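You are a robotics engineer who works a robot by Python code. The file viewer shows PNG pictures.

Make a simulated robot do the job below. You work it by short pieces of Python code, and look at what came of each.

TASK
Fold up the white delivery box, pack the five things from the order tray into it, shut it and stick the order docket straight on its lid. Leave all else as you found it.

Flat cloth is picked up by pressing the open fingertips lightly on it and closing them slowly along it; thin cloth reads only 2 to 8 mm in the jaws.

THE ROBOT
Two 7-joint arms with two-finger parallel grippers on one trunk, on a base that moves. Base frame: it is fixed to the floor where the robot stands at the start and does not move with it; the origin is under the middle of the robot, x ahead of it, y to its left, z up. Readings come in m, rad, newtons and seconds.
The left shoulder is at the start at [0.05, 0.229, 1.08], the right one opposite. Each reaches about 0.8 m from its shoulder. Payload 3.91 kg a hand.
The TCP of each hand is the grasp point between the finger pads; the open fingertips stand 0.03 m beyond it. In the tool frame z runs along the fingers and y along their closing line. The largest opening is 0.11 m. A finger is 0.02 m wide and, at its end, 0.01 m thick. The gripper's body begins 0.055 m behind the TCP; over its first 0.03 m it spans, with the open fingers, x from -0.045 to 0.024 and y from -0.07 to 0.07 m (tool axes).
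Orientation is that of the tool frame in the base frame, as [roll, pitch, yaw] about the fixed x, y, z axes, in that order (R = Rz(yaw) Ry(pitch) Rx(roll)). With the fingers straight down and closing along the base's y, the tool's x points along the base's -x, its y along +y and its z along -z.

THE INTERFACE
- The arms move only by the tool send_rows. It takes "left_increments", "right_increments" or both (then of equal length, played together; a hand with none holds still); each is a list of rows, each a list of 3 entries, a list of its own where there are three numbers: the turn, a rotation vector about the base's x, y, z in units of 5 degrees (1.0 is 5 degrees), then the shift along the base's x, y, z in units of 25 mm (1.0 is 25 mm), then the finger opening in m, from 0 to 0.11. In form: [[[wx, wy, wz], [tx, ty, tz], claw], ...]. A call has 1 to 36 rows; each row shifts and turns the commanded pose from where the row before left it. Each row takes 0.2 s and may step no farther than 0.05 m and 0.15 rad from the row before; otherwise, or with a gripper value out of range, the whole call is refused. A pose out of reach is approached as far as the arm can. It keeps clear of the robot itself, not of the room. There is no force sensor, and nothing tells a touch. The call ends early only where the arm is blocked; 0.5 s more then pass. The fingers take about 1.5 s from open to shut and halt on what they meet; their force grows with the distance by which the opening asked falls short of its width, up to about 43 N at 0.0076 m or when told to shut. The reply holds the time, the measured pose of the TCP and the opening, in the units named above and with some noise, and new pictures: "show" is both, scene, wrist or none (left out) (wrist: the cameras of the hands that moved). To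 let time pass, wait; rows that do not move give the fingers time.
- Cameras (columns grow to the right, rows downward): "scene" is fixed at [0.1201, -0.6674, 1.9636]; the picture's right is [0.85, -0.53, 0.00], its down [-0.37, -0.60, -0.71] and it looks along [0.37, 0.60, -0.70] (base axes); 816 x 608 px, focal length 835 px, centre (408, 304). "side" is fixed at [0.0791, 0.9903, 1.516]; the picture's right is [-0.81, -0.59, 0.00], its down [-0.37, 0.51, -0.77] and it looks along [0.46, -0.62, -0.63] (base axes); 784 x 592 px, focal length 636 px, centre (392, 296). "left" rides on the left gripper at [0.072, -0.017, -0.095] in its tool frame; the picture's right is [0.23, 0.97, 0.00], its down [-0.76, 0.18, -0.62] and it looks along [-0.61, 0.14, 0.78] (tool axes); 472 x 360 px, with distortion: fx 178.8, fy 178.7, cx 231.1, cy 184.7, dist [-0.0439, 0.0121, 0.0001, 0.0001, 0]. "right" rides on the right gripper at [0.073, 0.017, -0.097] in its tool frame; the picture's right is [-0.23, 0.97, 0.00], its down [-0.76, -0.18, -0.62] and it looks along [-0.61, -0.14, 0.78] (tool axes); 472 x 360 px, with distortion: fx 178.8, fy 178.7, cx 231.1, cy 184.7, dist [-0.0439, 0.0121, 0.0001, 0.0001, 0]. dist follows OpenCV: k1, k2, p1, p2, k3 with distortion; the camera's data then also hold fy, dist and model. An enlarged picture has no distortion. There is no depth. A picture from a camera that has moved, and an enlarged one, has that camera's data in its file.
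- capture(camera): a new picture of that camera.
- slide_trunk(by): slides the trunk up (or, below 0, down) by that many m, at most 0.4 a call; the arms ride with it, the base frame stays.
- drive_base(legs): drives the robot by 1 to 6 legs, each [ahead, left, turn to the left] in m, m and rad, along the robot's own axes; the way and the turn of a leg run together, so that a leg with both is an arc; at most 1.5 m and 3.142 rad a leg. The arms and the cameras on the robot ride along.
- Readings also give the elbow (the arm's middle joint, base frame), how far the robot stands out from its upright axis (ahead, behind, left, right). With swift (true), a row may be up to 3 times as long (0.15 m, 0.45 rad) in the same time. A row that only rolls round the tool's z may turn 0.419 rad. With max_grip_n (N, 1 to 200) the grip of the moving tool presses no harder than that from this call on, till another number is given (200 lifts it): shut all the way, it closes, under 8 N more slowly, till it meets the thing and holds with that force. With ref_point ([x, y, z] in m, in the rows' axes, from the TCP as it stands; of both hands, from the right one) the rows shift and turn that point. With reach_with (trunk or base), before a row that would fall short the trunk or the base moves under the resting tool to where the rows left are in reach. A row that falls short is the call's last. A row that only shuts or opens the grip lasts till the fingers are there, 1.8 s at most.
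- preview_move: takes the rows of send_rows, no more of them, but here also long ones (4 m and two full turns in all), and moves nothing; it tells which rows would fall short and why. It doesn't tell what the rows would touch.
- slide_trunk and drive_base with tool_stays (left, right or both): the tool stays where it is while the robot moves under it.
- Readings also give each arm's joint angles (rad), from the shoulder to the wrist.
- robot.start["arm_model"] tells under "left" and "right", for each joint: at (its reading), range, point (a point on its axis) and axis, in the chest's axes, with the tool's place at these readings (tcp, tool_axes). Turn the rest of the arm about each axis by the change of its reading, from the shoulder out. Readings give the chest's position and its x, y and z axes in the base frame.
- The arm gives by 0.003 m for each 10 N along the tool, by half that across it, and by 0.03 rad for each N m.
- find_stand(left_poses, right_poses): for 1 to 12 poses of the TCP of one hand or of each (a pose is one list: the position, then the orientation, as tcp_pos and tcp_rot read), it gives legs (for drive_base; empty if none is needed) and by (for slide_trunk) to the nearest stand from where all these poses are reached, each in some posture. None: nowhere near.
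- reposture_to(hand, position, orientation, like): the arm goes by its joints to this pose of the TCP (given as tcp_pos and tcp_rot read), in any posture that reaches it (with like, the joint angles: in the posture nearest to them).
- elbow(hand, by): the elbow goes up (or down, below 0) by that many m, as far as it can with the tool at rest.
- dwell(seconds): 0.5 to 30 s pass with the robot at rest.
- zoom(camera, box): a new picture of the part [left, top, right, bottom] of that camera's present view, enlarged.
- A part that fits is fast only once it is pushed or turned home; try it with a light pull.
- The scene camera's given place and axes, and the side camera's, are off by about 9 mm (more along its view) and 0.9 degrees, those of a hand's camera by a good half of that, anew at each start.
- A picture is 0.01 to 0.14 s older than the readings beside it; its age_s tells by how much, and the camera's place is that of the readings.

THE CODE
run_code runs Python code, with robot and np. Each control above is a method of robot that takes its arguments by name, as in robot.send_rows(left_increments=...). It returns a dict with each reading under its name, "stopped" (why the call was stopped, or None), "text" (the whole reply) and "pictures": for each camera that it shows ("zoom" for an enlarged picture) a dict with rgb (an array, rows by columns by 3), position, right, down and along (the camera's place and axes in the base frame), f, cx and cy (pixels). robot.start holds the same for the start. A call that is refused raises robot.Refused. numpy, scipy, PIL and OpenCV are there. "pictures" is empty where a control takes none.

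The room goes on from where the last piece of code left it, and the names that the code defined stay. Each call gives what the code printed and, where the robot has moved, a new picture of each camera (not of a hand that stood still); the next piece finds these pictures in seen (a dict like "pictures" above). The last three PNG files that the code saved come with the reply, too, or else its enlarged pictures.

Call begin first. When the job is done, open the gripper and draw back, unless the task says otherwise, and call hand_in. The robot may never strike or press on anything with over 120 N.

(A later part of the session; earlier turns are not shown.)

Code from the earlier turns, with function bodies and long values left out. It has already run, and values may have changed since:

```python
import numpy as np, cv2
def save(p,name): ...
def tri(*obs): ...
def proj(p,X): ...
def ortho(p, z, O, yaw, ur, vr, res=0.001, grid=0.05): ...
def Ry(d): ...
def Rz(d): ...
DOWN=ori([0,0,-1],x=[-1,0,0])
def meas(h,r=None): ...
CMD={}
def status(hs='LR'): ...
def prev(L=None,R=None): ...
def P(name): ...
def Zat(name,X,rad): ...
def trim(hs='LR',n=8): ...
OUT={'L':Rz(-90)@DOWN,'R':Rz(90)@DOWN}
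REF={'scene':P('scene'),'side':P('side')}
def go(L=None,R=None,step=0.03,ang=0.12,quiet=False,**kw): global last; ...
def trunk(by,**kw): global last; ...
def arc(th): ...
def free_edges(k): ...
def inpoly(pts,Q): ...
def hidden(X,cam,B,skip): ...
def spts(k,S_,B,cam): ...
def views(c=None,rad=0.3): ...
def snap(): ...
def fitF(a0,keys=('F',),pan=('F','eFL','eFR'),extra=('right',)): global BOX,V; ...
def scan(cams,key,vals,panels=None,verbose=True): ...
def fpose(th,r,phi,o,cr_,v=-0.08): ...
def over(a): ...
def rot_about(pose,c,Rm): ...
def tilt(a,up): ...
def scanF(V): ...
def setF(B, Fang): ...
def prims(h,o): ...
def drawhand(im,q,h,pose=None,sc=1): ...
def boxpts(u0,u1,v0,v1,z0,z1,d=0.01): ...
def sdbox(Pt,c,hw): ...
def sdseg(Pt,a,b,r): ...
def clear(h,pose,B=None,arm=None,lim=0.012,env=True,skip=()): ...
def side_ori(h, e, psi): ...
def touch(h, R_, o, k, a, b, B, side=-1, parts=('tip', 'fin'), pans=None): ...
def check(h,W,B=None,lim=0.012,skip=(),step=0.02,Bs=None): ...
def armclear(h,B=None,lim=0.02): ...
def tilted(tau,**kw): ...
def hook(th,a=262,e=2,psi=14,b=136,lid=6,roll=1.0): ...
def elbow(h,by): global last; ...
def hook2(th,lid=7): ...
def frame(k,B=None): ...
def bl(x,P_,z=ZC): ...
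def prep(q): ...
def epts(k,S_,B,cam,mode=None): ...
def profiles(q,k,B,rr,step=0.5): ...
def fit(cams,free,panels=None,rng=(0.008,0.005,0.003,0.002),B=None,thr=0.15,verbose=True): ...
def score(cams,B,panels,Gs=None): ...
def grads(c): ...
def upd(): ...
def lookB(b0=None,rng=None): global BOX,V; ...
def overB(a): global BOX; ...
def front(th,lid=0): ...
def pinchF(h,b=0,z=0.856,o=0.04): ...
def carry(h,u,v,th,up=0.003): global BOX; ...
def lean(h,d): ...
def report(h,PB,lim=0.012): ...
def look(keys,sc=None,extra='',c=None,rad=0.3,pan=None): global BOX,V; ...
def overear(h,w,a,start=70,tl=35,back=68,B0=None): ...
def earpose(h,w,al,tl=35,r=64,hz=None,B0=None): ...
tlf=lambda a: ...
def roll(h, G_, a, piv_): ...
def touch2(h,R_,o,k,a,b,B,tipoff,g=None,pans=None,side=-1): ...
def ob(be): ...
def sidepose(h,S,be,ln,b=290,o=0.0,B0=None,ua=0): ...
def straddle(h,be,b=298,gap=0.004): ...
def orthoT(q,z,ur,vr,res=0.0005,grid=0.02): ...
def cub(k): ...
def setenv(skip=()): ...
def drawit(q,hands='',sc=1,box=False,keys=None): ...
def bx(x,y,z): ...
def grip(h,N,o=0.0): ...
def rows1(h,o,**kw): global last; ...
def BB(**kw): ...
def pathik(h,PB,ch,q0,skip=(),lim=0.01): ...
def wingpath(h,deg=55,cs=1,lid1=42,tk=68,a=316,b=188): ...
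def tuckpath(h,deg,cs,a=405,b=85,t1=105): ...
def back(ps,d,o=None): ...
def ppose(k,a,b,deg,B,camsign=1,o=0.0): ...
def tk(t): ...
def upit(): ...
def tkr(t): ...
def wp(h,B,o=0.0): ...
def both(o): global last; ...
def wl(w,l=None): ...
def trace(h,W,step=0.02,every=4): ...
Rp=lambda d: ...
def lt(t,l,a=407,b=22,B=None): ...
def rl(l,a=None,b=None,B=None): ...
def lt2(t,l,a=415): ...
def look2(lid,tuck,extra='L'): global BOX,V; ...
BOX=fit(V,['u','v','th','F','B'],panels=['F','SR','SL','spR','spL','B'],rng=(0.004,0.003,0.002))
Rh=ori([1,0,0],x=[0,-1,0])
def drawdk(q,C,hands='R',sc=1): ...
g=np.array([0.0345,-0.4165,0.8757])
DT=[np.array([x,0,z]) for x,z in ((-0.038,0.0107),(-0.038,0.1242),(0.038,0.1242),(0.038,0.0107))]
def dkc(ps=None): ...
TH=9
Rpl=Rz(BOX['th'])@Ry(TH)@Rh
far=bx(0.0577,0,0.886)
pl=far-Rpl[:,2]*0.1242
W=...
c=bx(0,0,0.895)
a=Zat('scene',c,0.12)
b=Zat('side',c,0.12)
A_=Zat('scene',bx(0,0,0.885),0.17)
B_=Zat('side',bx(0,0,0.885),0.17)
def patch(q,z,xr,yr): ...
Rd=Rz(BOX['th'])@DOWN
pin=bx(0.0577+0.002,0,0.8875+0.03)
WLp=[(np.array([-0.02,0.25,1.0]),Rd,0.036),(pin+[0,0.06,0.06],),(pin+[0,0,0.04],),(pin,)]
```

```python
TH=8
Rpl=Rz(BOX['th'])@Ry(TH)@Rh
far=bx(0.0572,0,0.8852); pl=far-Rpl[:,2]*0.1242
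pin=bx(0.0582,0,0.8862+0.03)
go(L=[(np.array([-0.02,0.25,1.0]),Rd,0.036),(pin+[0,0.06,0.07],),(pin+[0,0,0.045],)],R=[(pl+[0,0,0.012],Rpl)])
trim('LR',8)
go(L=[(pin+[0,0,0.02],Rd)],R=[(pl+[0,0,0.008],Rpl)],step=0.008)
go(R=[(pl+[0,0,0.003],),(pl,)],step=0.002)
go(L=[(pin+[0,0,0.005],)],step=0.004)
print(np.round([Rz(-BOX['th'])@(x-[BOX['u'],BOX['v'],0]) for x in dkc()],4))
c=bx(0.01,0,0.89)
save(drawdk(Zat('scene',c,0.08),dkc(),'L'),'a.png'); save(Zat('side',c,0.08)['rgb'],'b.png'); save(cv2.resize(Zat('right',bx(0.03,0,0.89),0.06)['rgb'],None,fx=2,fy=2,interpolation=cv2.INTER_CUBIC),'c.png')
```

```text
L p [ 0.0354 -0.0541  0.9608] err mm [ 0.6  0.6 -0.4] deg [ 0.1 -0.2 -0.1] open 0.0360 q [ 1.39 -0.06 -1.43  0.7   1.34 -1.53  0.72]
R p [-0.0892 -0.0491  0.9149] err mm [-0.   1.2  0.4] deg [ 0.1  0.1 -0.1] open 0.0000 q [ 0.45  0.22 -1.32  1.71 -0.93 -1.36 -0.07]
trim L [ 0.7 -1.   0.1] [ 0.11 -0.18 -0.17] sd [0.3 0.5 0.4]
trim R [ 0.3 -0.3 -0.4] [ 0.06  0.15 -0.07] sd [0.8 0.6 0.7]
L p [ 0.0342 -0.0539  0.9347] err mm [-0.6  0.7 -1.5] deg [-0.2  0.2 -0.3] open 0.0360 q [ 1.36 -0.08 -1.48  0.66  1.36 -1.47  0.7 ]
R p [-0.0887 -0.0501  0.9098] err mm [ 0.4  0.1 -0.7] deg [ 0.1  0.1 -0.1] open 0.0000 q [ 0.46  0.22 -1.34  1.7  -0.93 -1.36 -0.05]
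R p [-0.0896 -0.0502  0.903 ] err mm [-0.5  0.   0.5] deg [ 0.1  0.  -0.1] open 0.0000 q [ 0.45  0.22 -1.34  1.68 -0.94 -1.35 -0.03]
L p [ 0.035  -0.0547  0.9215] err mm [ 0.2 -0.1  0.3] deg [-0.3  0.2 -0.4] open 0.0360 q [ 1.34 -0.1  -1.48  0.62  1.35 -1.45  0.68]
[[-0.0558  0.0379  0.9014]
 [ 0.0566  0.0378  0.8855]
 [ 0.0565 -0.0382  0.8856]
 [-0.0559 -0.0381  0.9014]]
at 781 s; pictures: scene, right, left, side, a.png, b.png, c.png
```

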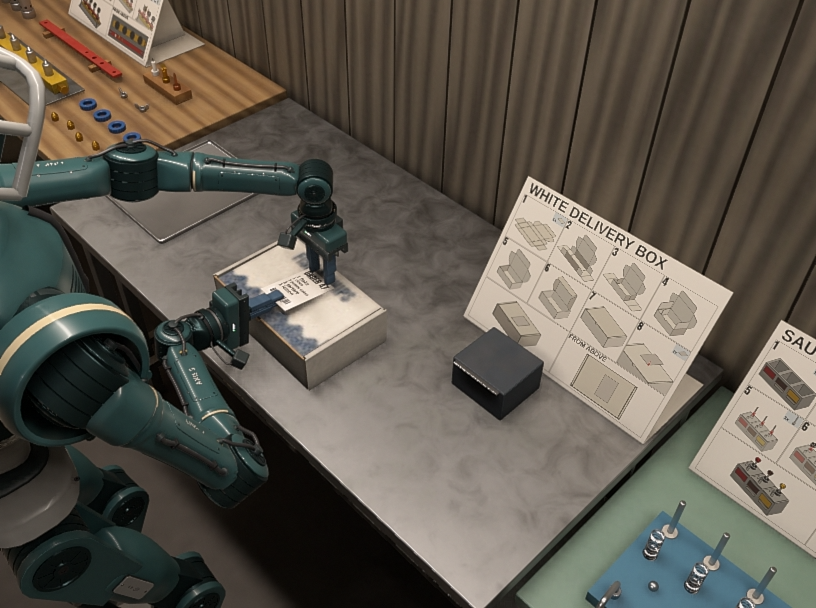

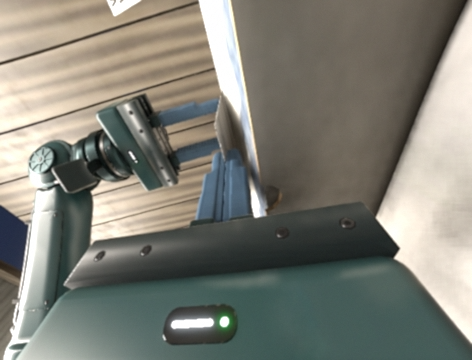

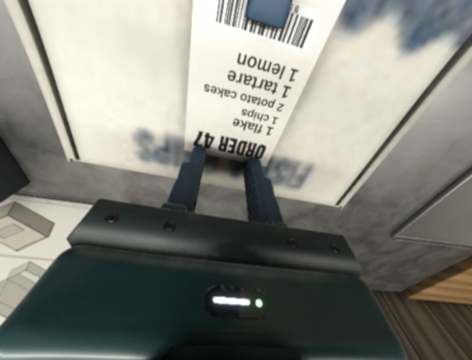

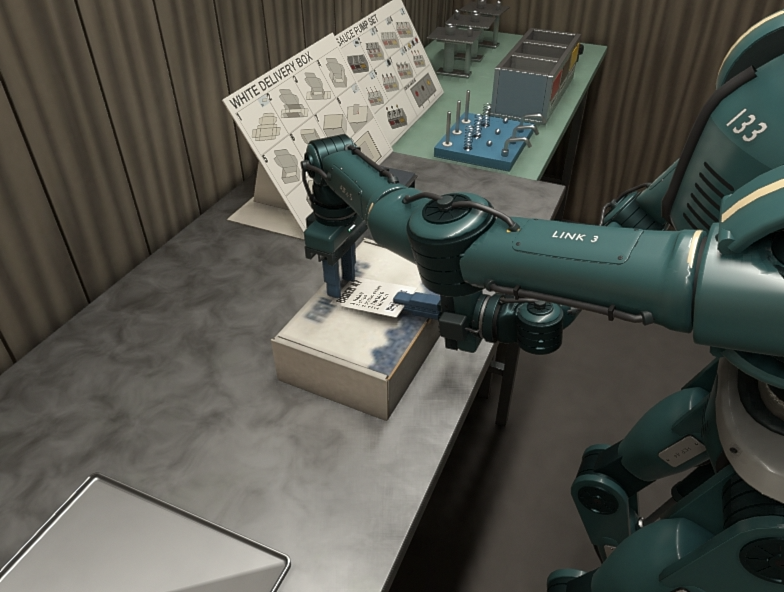

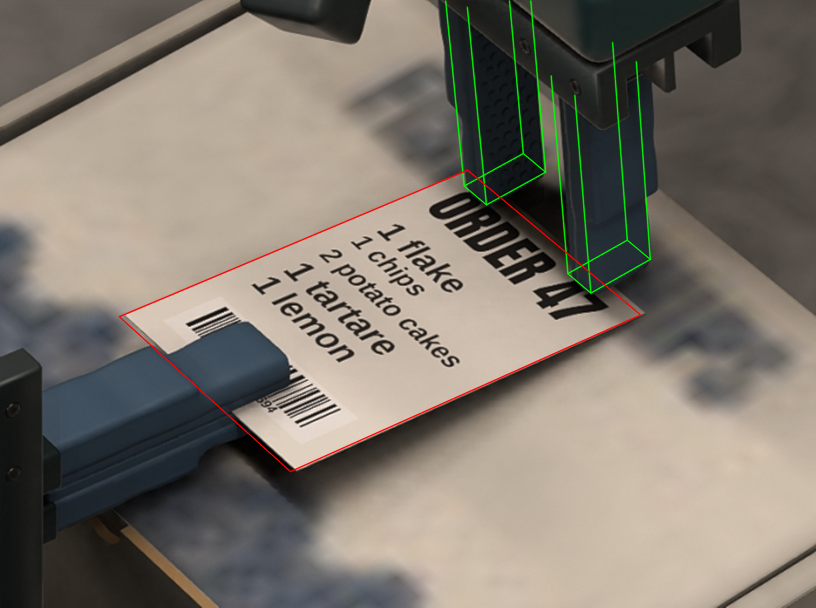

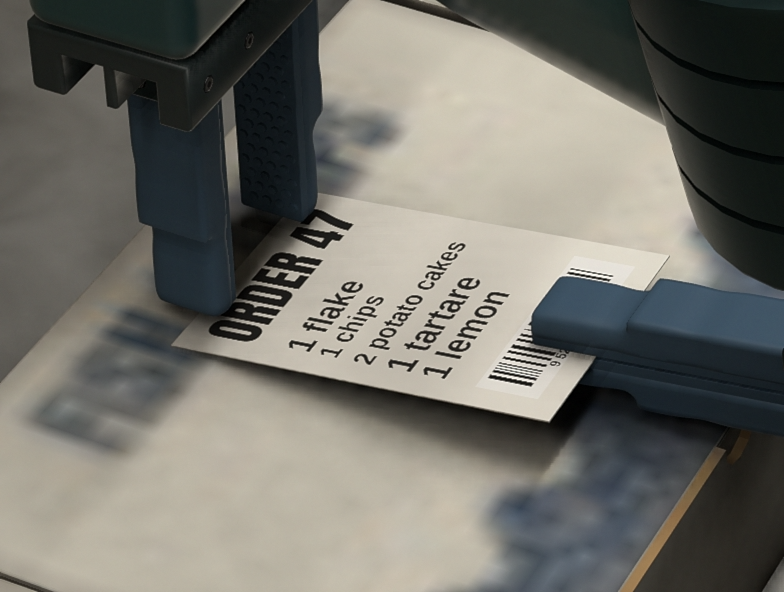

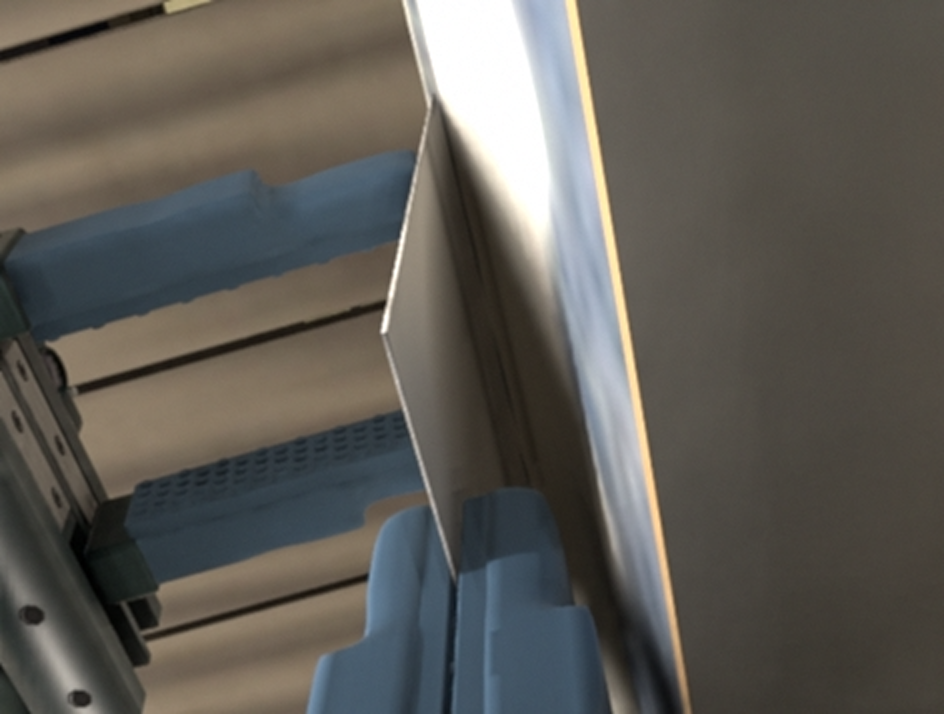

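```python
pin=bx(0.0555,0,0.8852+0.03)
go(L=[(pin+[0,0,0.004],),(pin+[0,0,0.002],),(pin,)],step=0.002)
rows1('R',0.005)
go(L=[(pin+[0,0,-0.0006],)])
ex=Rz(BOX['th'])@np.array([-1.,0,0]); pR0=CMD['R'][0].copy()
go(R=[(pR0+ex*0.007,)],step=0.002)
c=bx(0.01,0,0.89); C1=[x.copy() for x in dkc((pR0,Rpl,0))]
save(drawdk(Zat('scene',c,0.08),C1,''),'a.png'); save(drawdk(Zat('side',c,0.08),C1,''),'b.png'); save(cv2.resize(Zat('right',bx(0.0,0,0.89),0.06)['rgb'],None,fx=2,fy=2,interpolation=cv2.INTER_CUBIC),'c.png')
```

```text
L p [ 0.0315 -0.0534  0.9173] err mm [-0.6  1.1  2.1] deg [-0.2  0.1 -0.3] open 0.0360 q [ 1.33 -0.09 -1.48  0.63  1.34 -1.44  0.69]
R p [-0.089  -0.049   0.9018] err mm [ 0.1  1.2 -0.7] deg [ 0.1 -0.1 -0.1] open 0.0041 q [ 0.45  0.22 -1.34  1.67 -0.94 -1.35 -0.03]
L p [ 0.0315 -0.0534  0.9168] err mm [-0.6  1.1  2.2] deg [-0.2  0.2 -0.3] open 0.0360 q [ 1.33 -0.09 -1.48  0.63  1.34 -1.44  0.68]
R p [-0.0972 -0.0494  0.9023] err mm [-1.1  0.5 -0.2] deg [ 0.1 -0.  -0.1] open 0.0041 q [ 0.44  0.22 -1.35  1.69 -0.95 -1.36 -0.03]
at 784 s; pictures: scene, right, left, side, a.png, b.png, c.png
```

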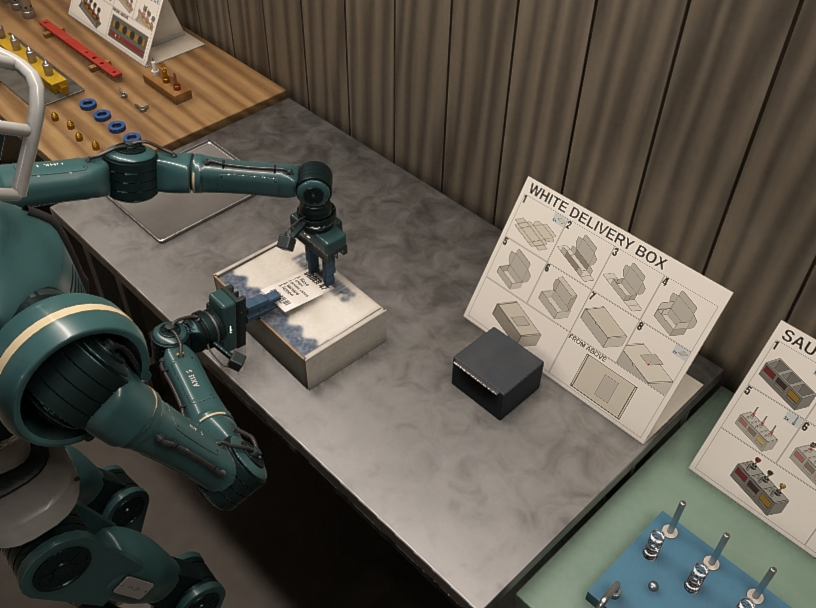

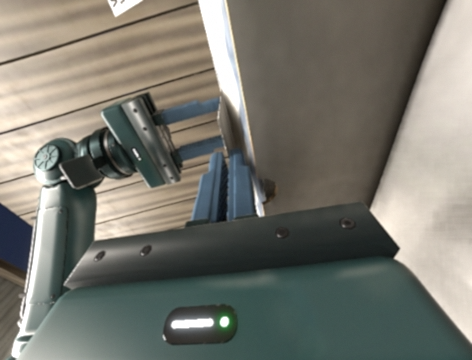

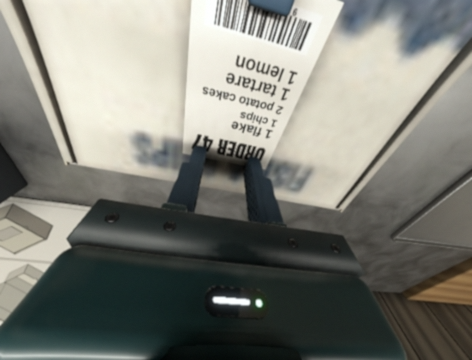

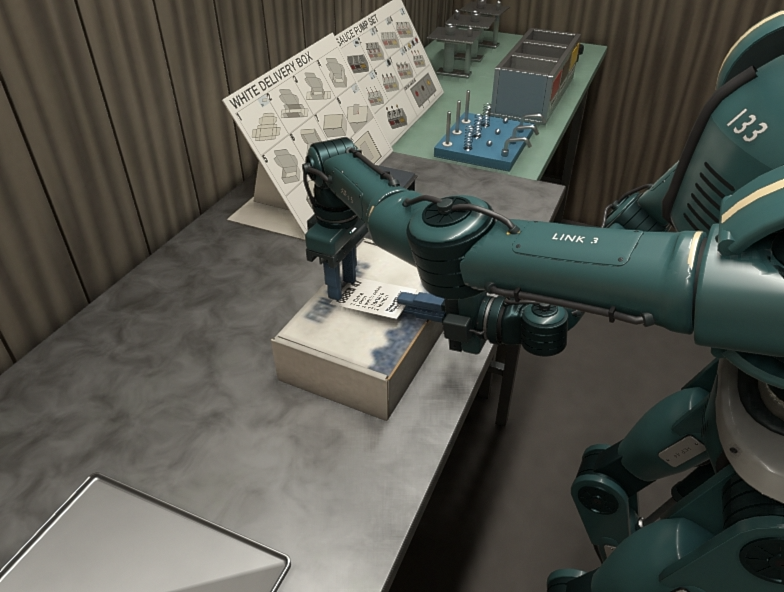

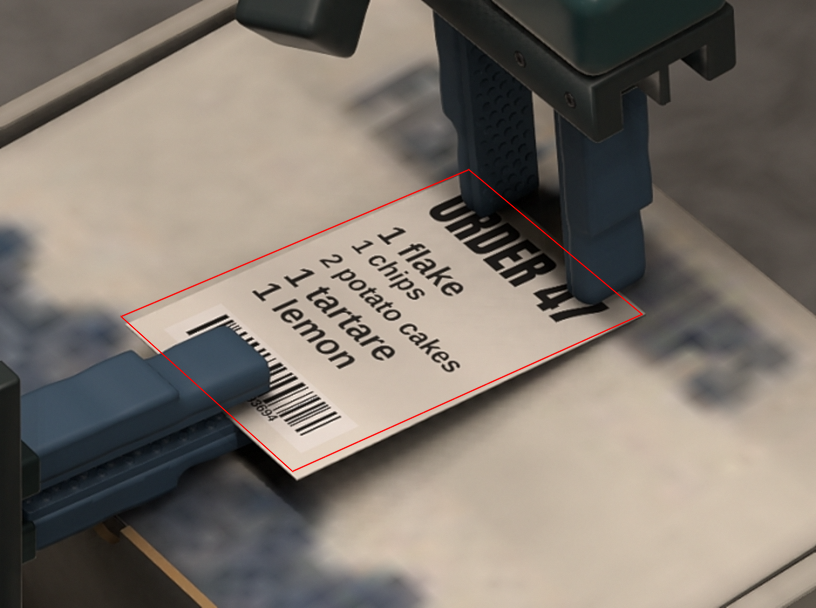

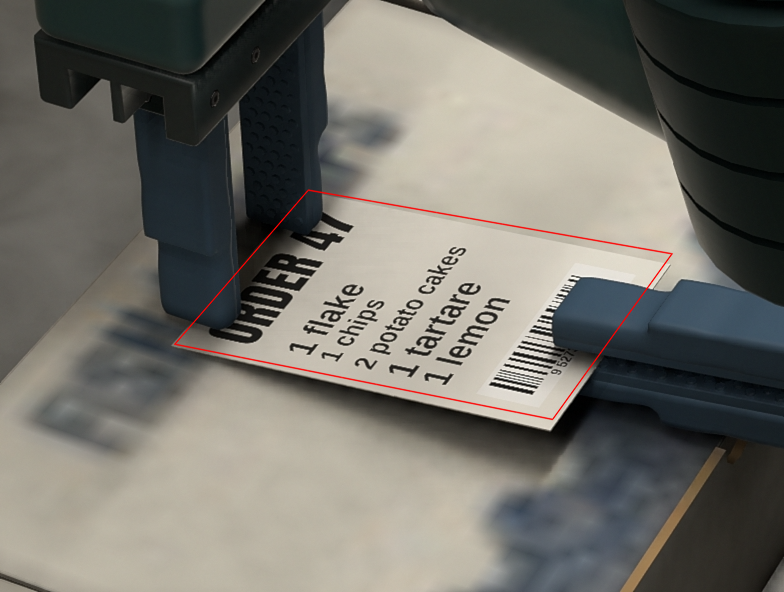

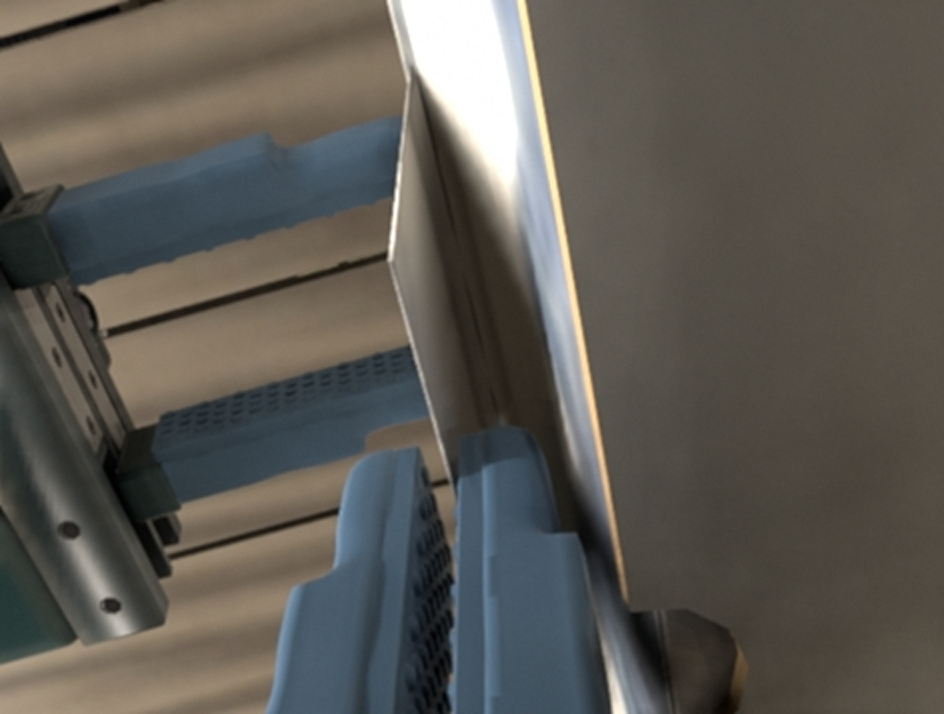

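```python
go(R=[(pR0+ex*0.028+[0,0,-0.001],)],step=0.002)
status('L')
c=bx(0.0,0,0.885)
Cf=[bx(x,y,0.8845 if x>0 else 0.8835) for x,y in ((-0.0565,0.038),(0.057,0.038),(0.057,-0.038),(-0.0565,-0.038))]
save(drawdk(Zat('scene',c,0.08),Cf,''),'a.png'); save(drawdk(Zat('side',c,0.08),Cf,''),'b.png')
go(R=[(pR0+ex*0.035+[0,0,0.03],),(np.array([-0.12,-0.25,0.96]),None,0.02),(np.array([-0.10,-0.38,0.97]),)],step=0.02)
```

```text
R p [-0.118  -0.0482  0.9019] err mm [-0.9  1.   0.4] deg [ 0.1 -0.  -0.1] open 0.0040 q [ 0.4   0.23 -1.37  1.73 -0.99 -1.4  -0.04]
L p [ 0.0326 -0.0548  0.9165] err mm [ 0.5 -0.2  1.9] deg [-0.2  0.1 -0.4] open 0.0360 q [ 1.32 -0.09 -1.48  0.63  1.34 -1.44  0.68]
R p [-0.1031 -0.3799  0.972 ] err mm [-3.1  0.1  2. ] deg [ 0.2 -0.1  0.3] open 0.0198 q [ 0.33  1.32 -1.11  2.16 -0.82 -0.96  0.45]
at 791 s; pictures: scene, right, side, a.png, b.png
```

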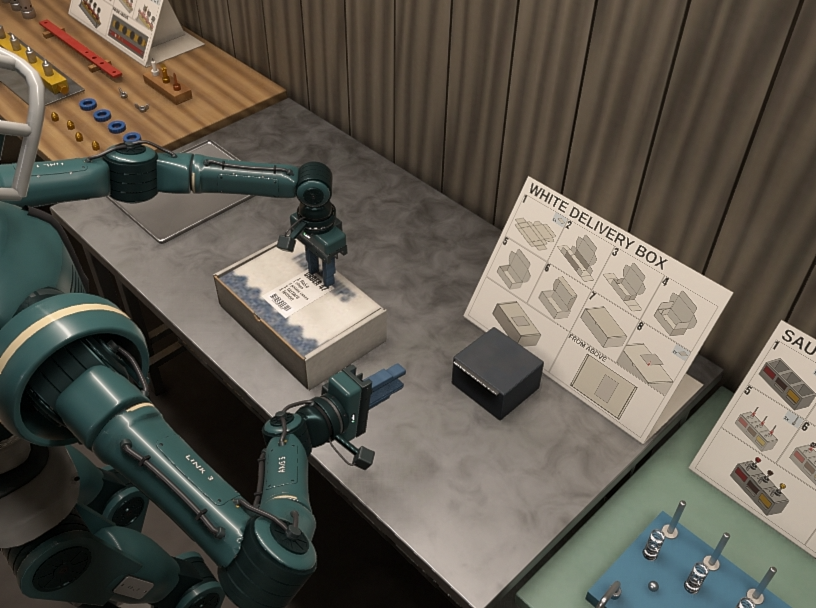

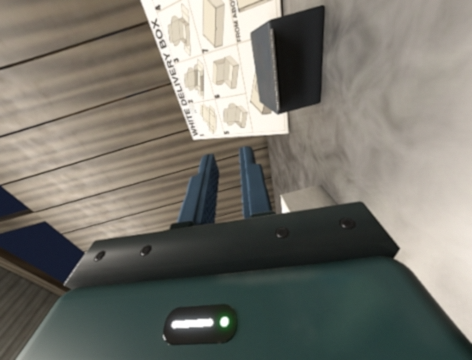

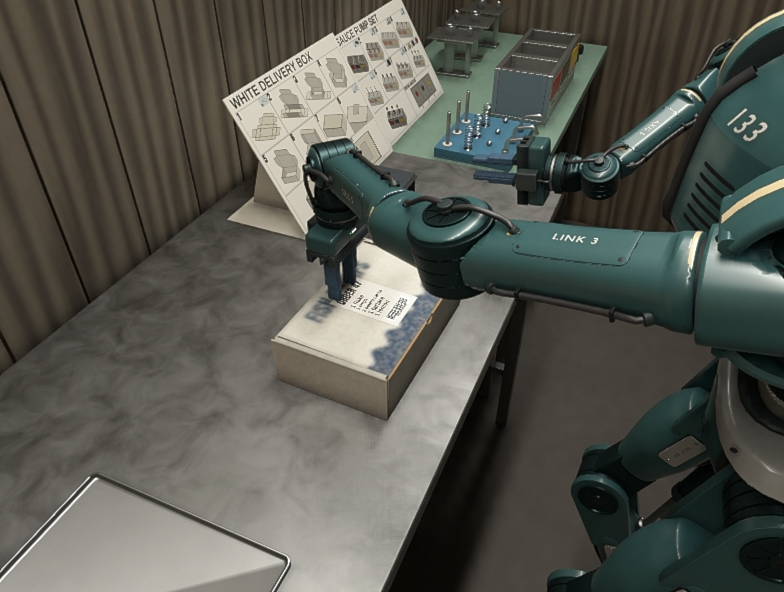

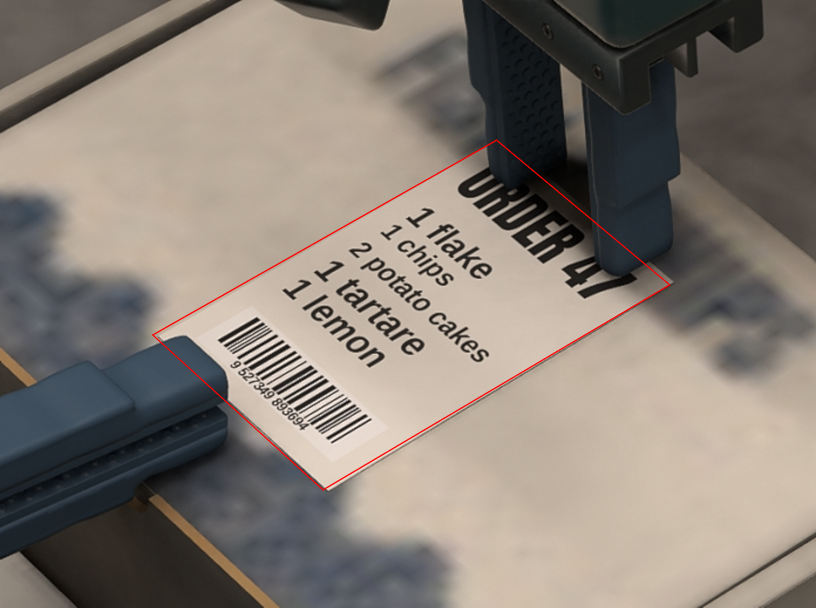

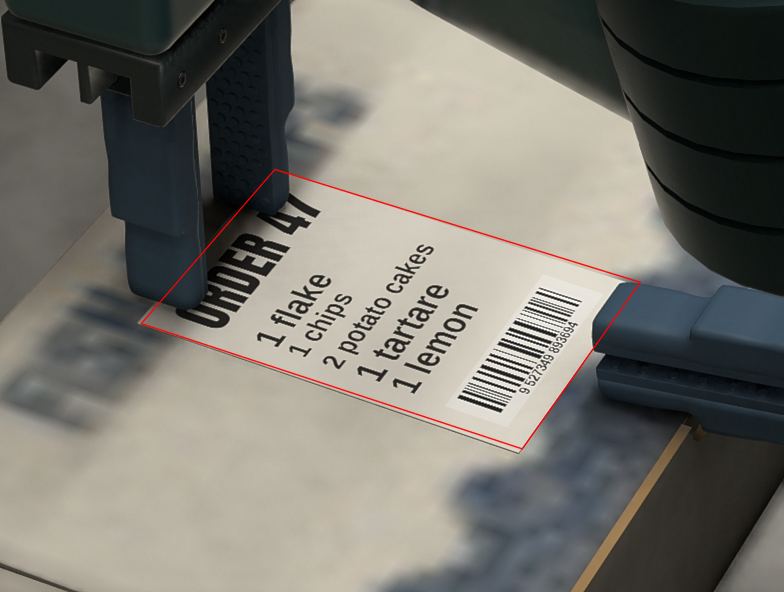

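```python
def press(x,zc,o=0.036,depth=0.0035):
    top=bx(x,0,zc)
    go(L=[(top+[0,0,0.008],Rd,o)],step=0.012,quiet=True)
    e0=meas('L')[0][2]-CMD['L'][0][2]
    go(L=[(top+[0,0,0.001],),(top-[0,0,depth],)],step=0.0015,quiet=True)
    robot.dwell(seconds=1.2); go(L=[(CMD['L'][0],)],quiet=True)
    print('x',x,'free err %.1f'%(e0*1000),'pressed z %.4f err %.1f mm'%(meas('L')[0][2],(meas('L')[0][2]-CMD['L'][0][2])*1000))
    go(L=[(top+[0,0,0.008],)],step=0.003,quiet=True)
go(L=[(CMD['L'][0]+[0,0,0.01],)],step=0.003)
press(0.042,0.9155); press(0.0,0.915,o=0.0); press(0.0,0.915,o=0.044); press(-0.040,0.9143,o=0.036)
go(L=[(bx(-0.02,0,0.99),)])
c=bx(0.0,0,0.885)
save(drawdk(Zat('scene',c,0.12),Cf,''),'a.png'); save(Zat('side',c,0.16)['rgb'],'b.png')
```

```text
L p [ 0.032 -0.054  0.924] err mm [-0.1  0.6 -0.6] deg [-0.3  0.2 -0.3] open 0.0360 q [ 1.34 -0.08 -1.47  0.65  1.34 -1.46  0.7 ]
x 0.042 free err -0.0 pressed z 0.9148 err 2.8 mm
x 0.0 free err -1.4 pressed z 0.9146 err 3.1 mm
x 0.0 free err -0.2 pressed z 0.9149 err 3.4 mm
x -0.04 free err 0.4 pressed z 0.9138 err 3.0 mm
L p [-0.0414 -0.0532  0.9907] err mm [ 1.9 -1.4  0.7] deg [-0.   0.1 -0.3] open 0.0362 q [ 1.4   0.16 -1.43  1.27  1.37 -1.62  1.06]
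at 816 s; pictures: scene, left, side, a.png, b.png
```

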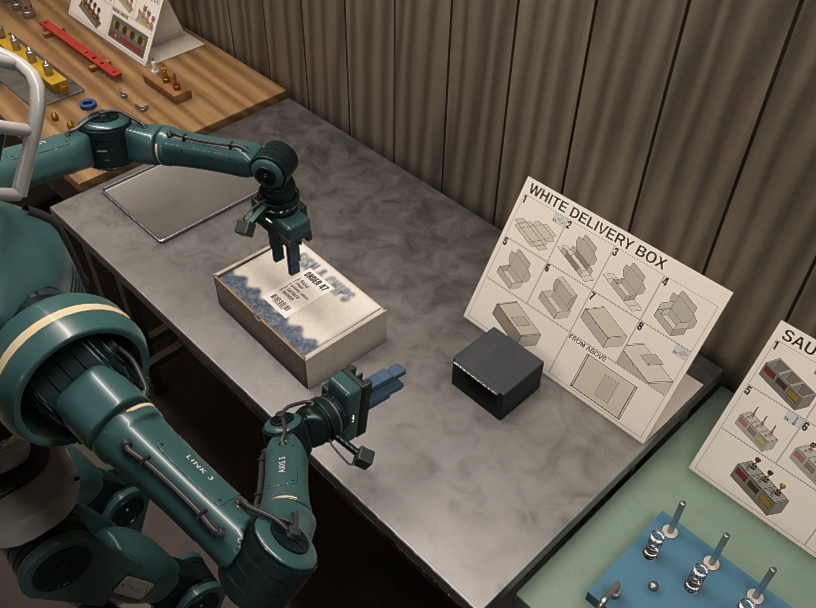

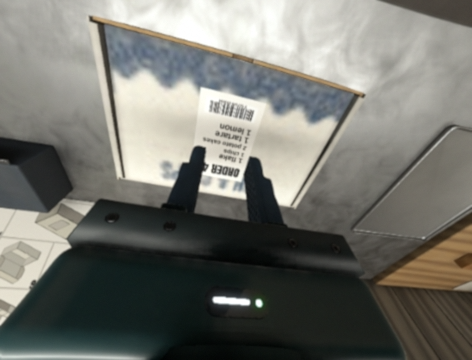

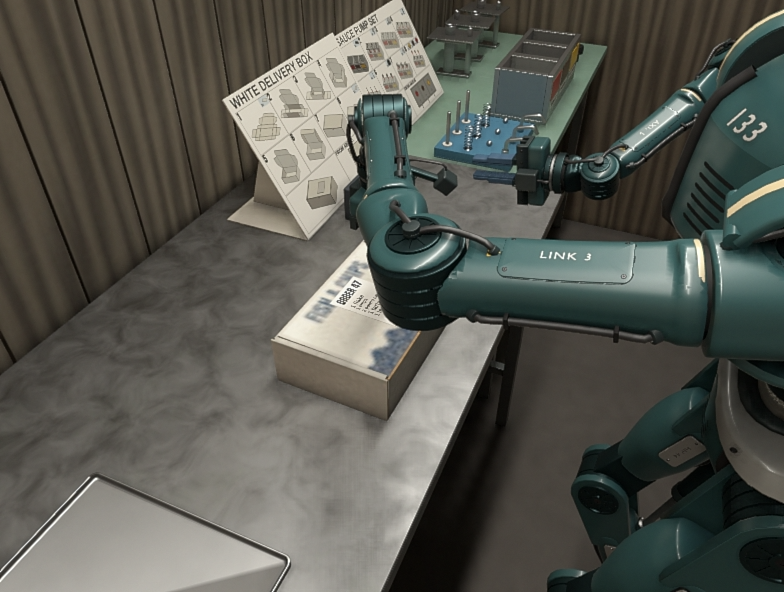

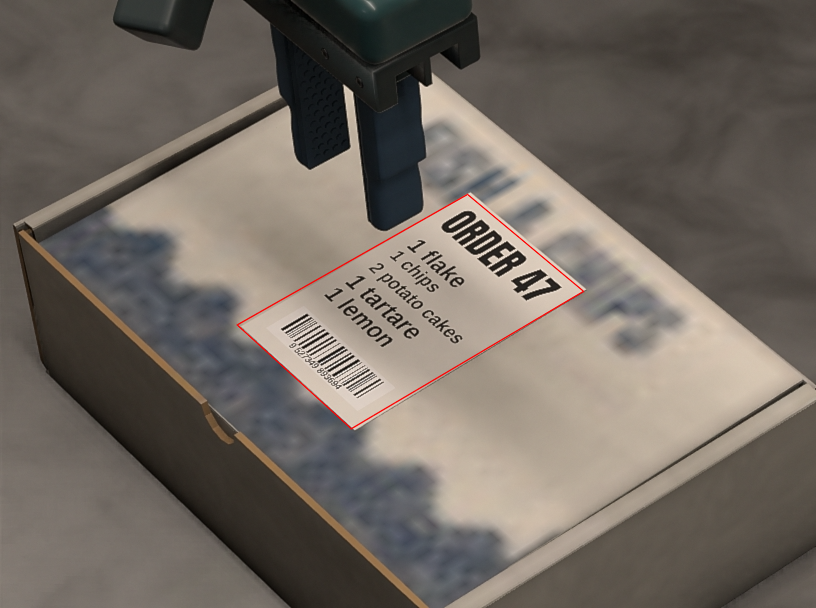

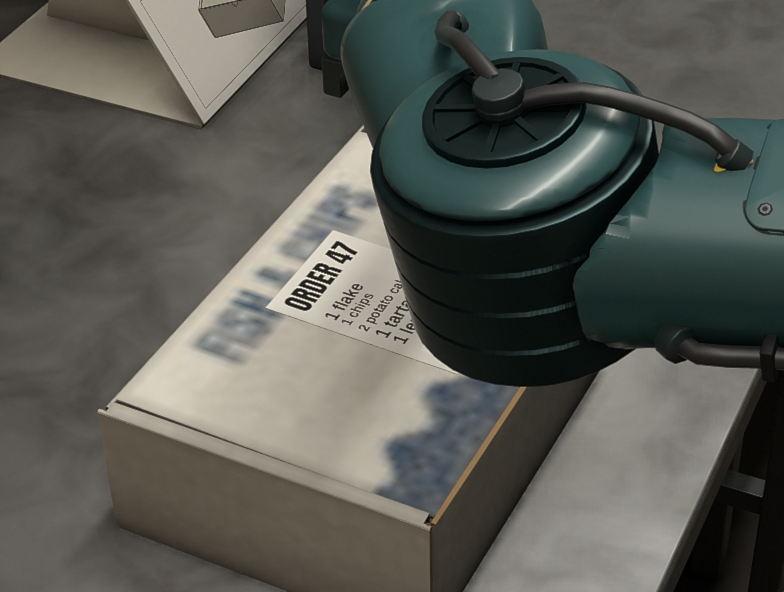

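```python
go(L=[(bx(-0.02,0.12,1.0),)])
Zb=Zat('scene',bx(0,0,0.885),0.10)
top=bx(0.0,0,0.9155)
go(L=[(top+[0,0,0.03],Rd,0.036),(top+[0,0,0.008],)],step=0.02); trim('L',4)
go(L=[(top+[0,0,0.001],),(top-[0,0,0.0016],)],step=0.0015)
go(L=[(top+[0,0.005,-0.0016],)],step=0.001)
go(L=[(top+[0,0.005,0.01],)],step=0.003)
go(L=[(bx(-0.02,0.12,1.0),)])
Za=Zat('scene',bx(0,0,0.885),0.10)
def shift(xr,yr):
    A=patch(Zb,0.8845,xr,yr); B=patch(Za,0.8845,xr,yr); w=cv2.createHanningWindow(A.shape[::-1],cv2.CV_32F)
    wm=np.eye(2,3,dtype=np.float32); cc,wm=cv2.findTransformECC(A*100,B*100,wm,cv2.MOTION_TRANSLATION); return np.round(wm[::-1,2]*0.5,2),round(cc,2)
print('docket (dx,dy mm)',shift((-0.05,0.05),(-0.033,0.033)))
print('lid text R',shift((0.035,0.082),(-0.10,-0.045)),'wave R',shift((-0.075,-0.025),(-0.115,-0.05)))
save(np.hstack([Zb['rgb'],Za['rgb']]),'a.png')
```

```text
L p [-0.0365  0.0672  0.9997] err mm [ 2.6 -0.8 -0.3] deg [-0.   0.1 -0.3] open 0.0362 q [ 1.4   0.5  -1.43  1.49  1.42 -1.62  0.94]
L p [-0.0219 -0.0522  0.9227] err mm [ 1.5  0.4 -0.8] deg [ 0.1  0.1 -0.3] open 0.0362 q [ 1.31  0.11 -1.5   1.11  1.32 -1.49  0.96]
trim L [ 0.8  0.9 -0.5] [ 0.1   0.11 -0.26] sd [0.5 0.4 0.3]
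L p [-0.0238 -0.0522  0.915 ] err mm [-0.4  0.4  1.1] deg [-0.  0.  0.] open 0.0362 q [ 1.29  0.1  -1.51  1.09  1.31 -1.48  0.96]
L p [-0.024  -0.0497  0.9153] err mm [-0.6 -2.1  1.4] deg [-0.1  0.   0. ] open 0.0362 q [ 1.29  0.11 -1.5   1.1   1.31 -1.48  0.96]
L p [-0.0224 -0.0482  0.9249] err mm [ 1.  -0.6 -0.6] deg [-0.  0.  0.] open 0.0361 q [ 1.31  0.12 -1.49  1.12  1.32 -1.5   0.96]
L p [-0.0395  0.0673  1.0017] err mm [-0.5 -0.8  1.7] deg [-0.1  0.   0. ] open 0.0361 q [ 1.4   0.5  -1.42  1.5   1.42 -1.63  0.95]
docket (dx,dy mm) (array([-0.  ,  0.01], dtype=float32), 1.0)
lid text R (array([0.01, 0.01], dtype=float32), 1.0) wave R (array([-0.01,  0.  ], dtype=float32), 1.0)
at 827 s; pictures: scene, left, side, a.png
```

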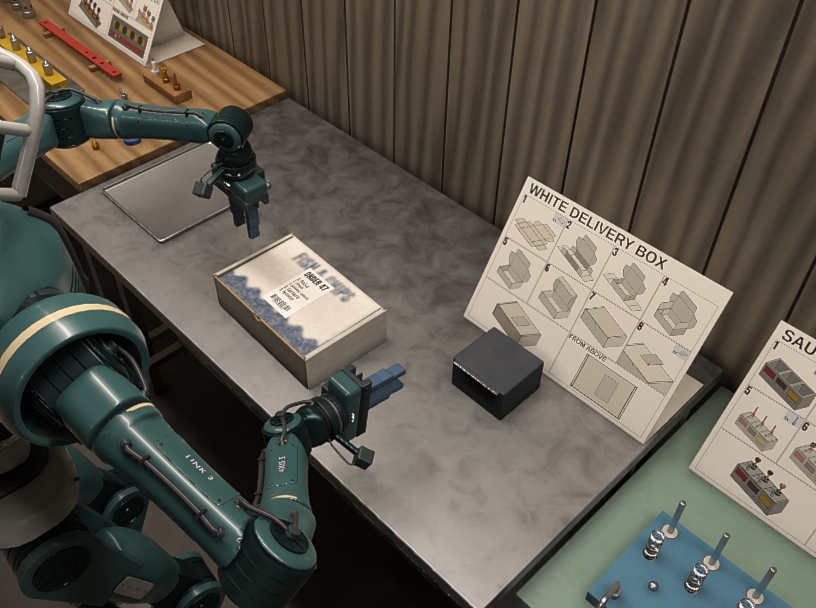

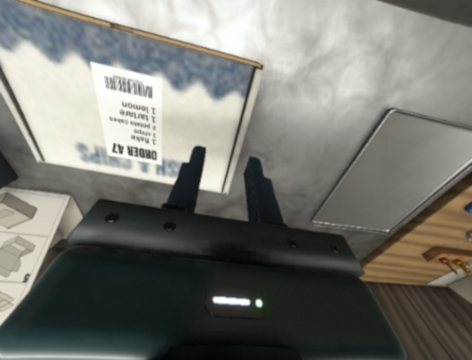

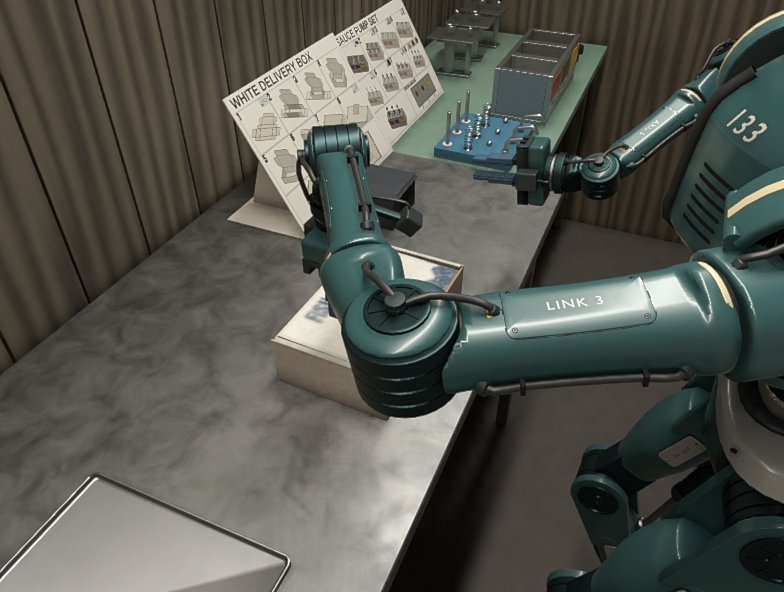

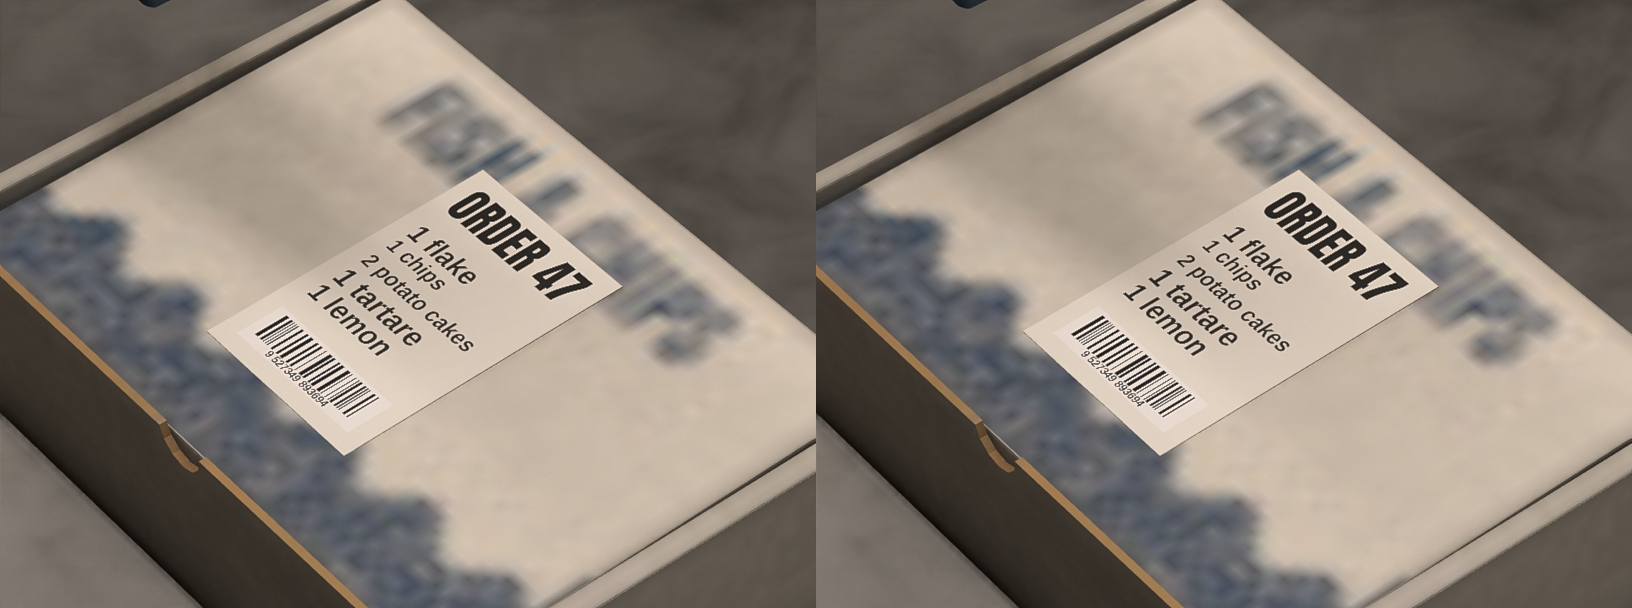

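```python
go(L=[(np.array([-0.08,0.30,1.03]),None,0.08),(np.array([-0.14,0.50,1.02]),OUT['L'],0.08)],R=[(np.array([-0.09,-0.45,1.0]),None,0.08),(np.array([-0.10,-0.52,1.0]),None,0.08)],step=0.025)
robot.dwell(seconds=8)
V=views(None,0.19)
BOX=fit(V,['u','v','th','F','B'],panels=['F','SR','SL','spR','spL','B'],rng=(0.004,0.003,0.002))
A_=Zat('scene',bx(0,0,0.885),0.17); B_=Zat('side',bx(0,0,0.885),0.17)
for nm,xr,yr in (('text R',(0.04,0.078),(-0.095,-0.05)),('text L',(0.04,0.078),(0.05,0.095)),('docket far',(0.02,0.05),(-0.033,0.033)),('docket near',(-0.052,-0.02),(-0.033,0.033))):
    zs=np.arange(0.878,0.894,0.0005); sc_=[(patch(A_,z,xr,yr)*patch(B_,z,xr,yr)).sum() for z in zs]; print(nm,round(zs[int(np.argmax(sc_))],4),round(max(sc_),2))
im=ortho(A_,0.8845,(BOX['u'],BOX['v']),np.radians(BOX['th']),(-0.11,0.11),(-0.16,0.16),0.0004,0.02) if False else None
xs=np.arange(0.11,-0.11,-0.0004); ys=np.arange(0.16,-0.16,-0.0004)
G=np.stack(np.meshgrid(xs,ys,indexing='ij'),-1).reshape(-1,2); G3=(Rz(BOX['th'])@np.c_[G,np.full(len(G),0.8843)].T).T+[BOX['u'],BOX['v'],0]
uv=proj(A_,G3).astype(np.float32); top=cv2.remap(A_['rgb'],uv[:,0].reshape(len(xs),-1),uv[:,1].reshape(len(xs),-1),cv2.INTER_LINEAR)
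save(top,'a.png'); save(np.hstack([V[0]['rgb'][:592],V[1]['rgb']]),'b.png')
print(type(REF),REF.keys() if isinstance(REF,dict) else len(REF))
s0=robot.start['pictures']['scene']['rgb']; s1=P('scene')['rgb']
save(np.hstack([s0,s1]),'c.png')
```

```text
L p [-0.1394  0.4988  1.0192] err mm [ 0.6 -1.2 -0.8] deg [-0.4  0.1  0.1] open 0.0802 q [ 1.31  1.44 -1.31  1.44  1.54 -1.57 -1.56]
R p [-0.1    -0.5195  1.0005] err mm [0.  0.5 0.5] deg [-0.1 -0.   0.4] open 0.0801 q [ 0.31  1.65 -1.08  1.97 -1.09 -0.73  1.03]
{'u': -0.0156, 'v': -0.0412, 'th': -2.1, 'F': 85.4, 'B': 89.8} med mm 0.22 {'F': 97, 'SR': 15, 'SL': 6}
text R 0.8845 0.98
text L 0.884 0.98
docket far 0.8845 0.96
docket near 0.8825 0.63
<class 'dict'> dict_keys(['scene', 'side'])
at 840 s; pictures: scene, right, left, side, a.png, b.png, c.png
```

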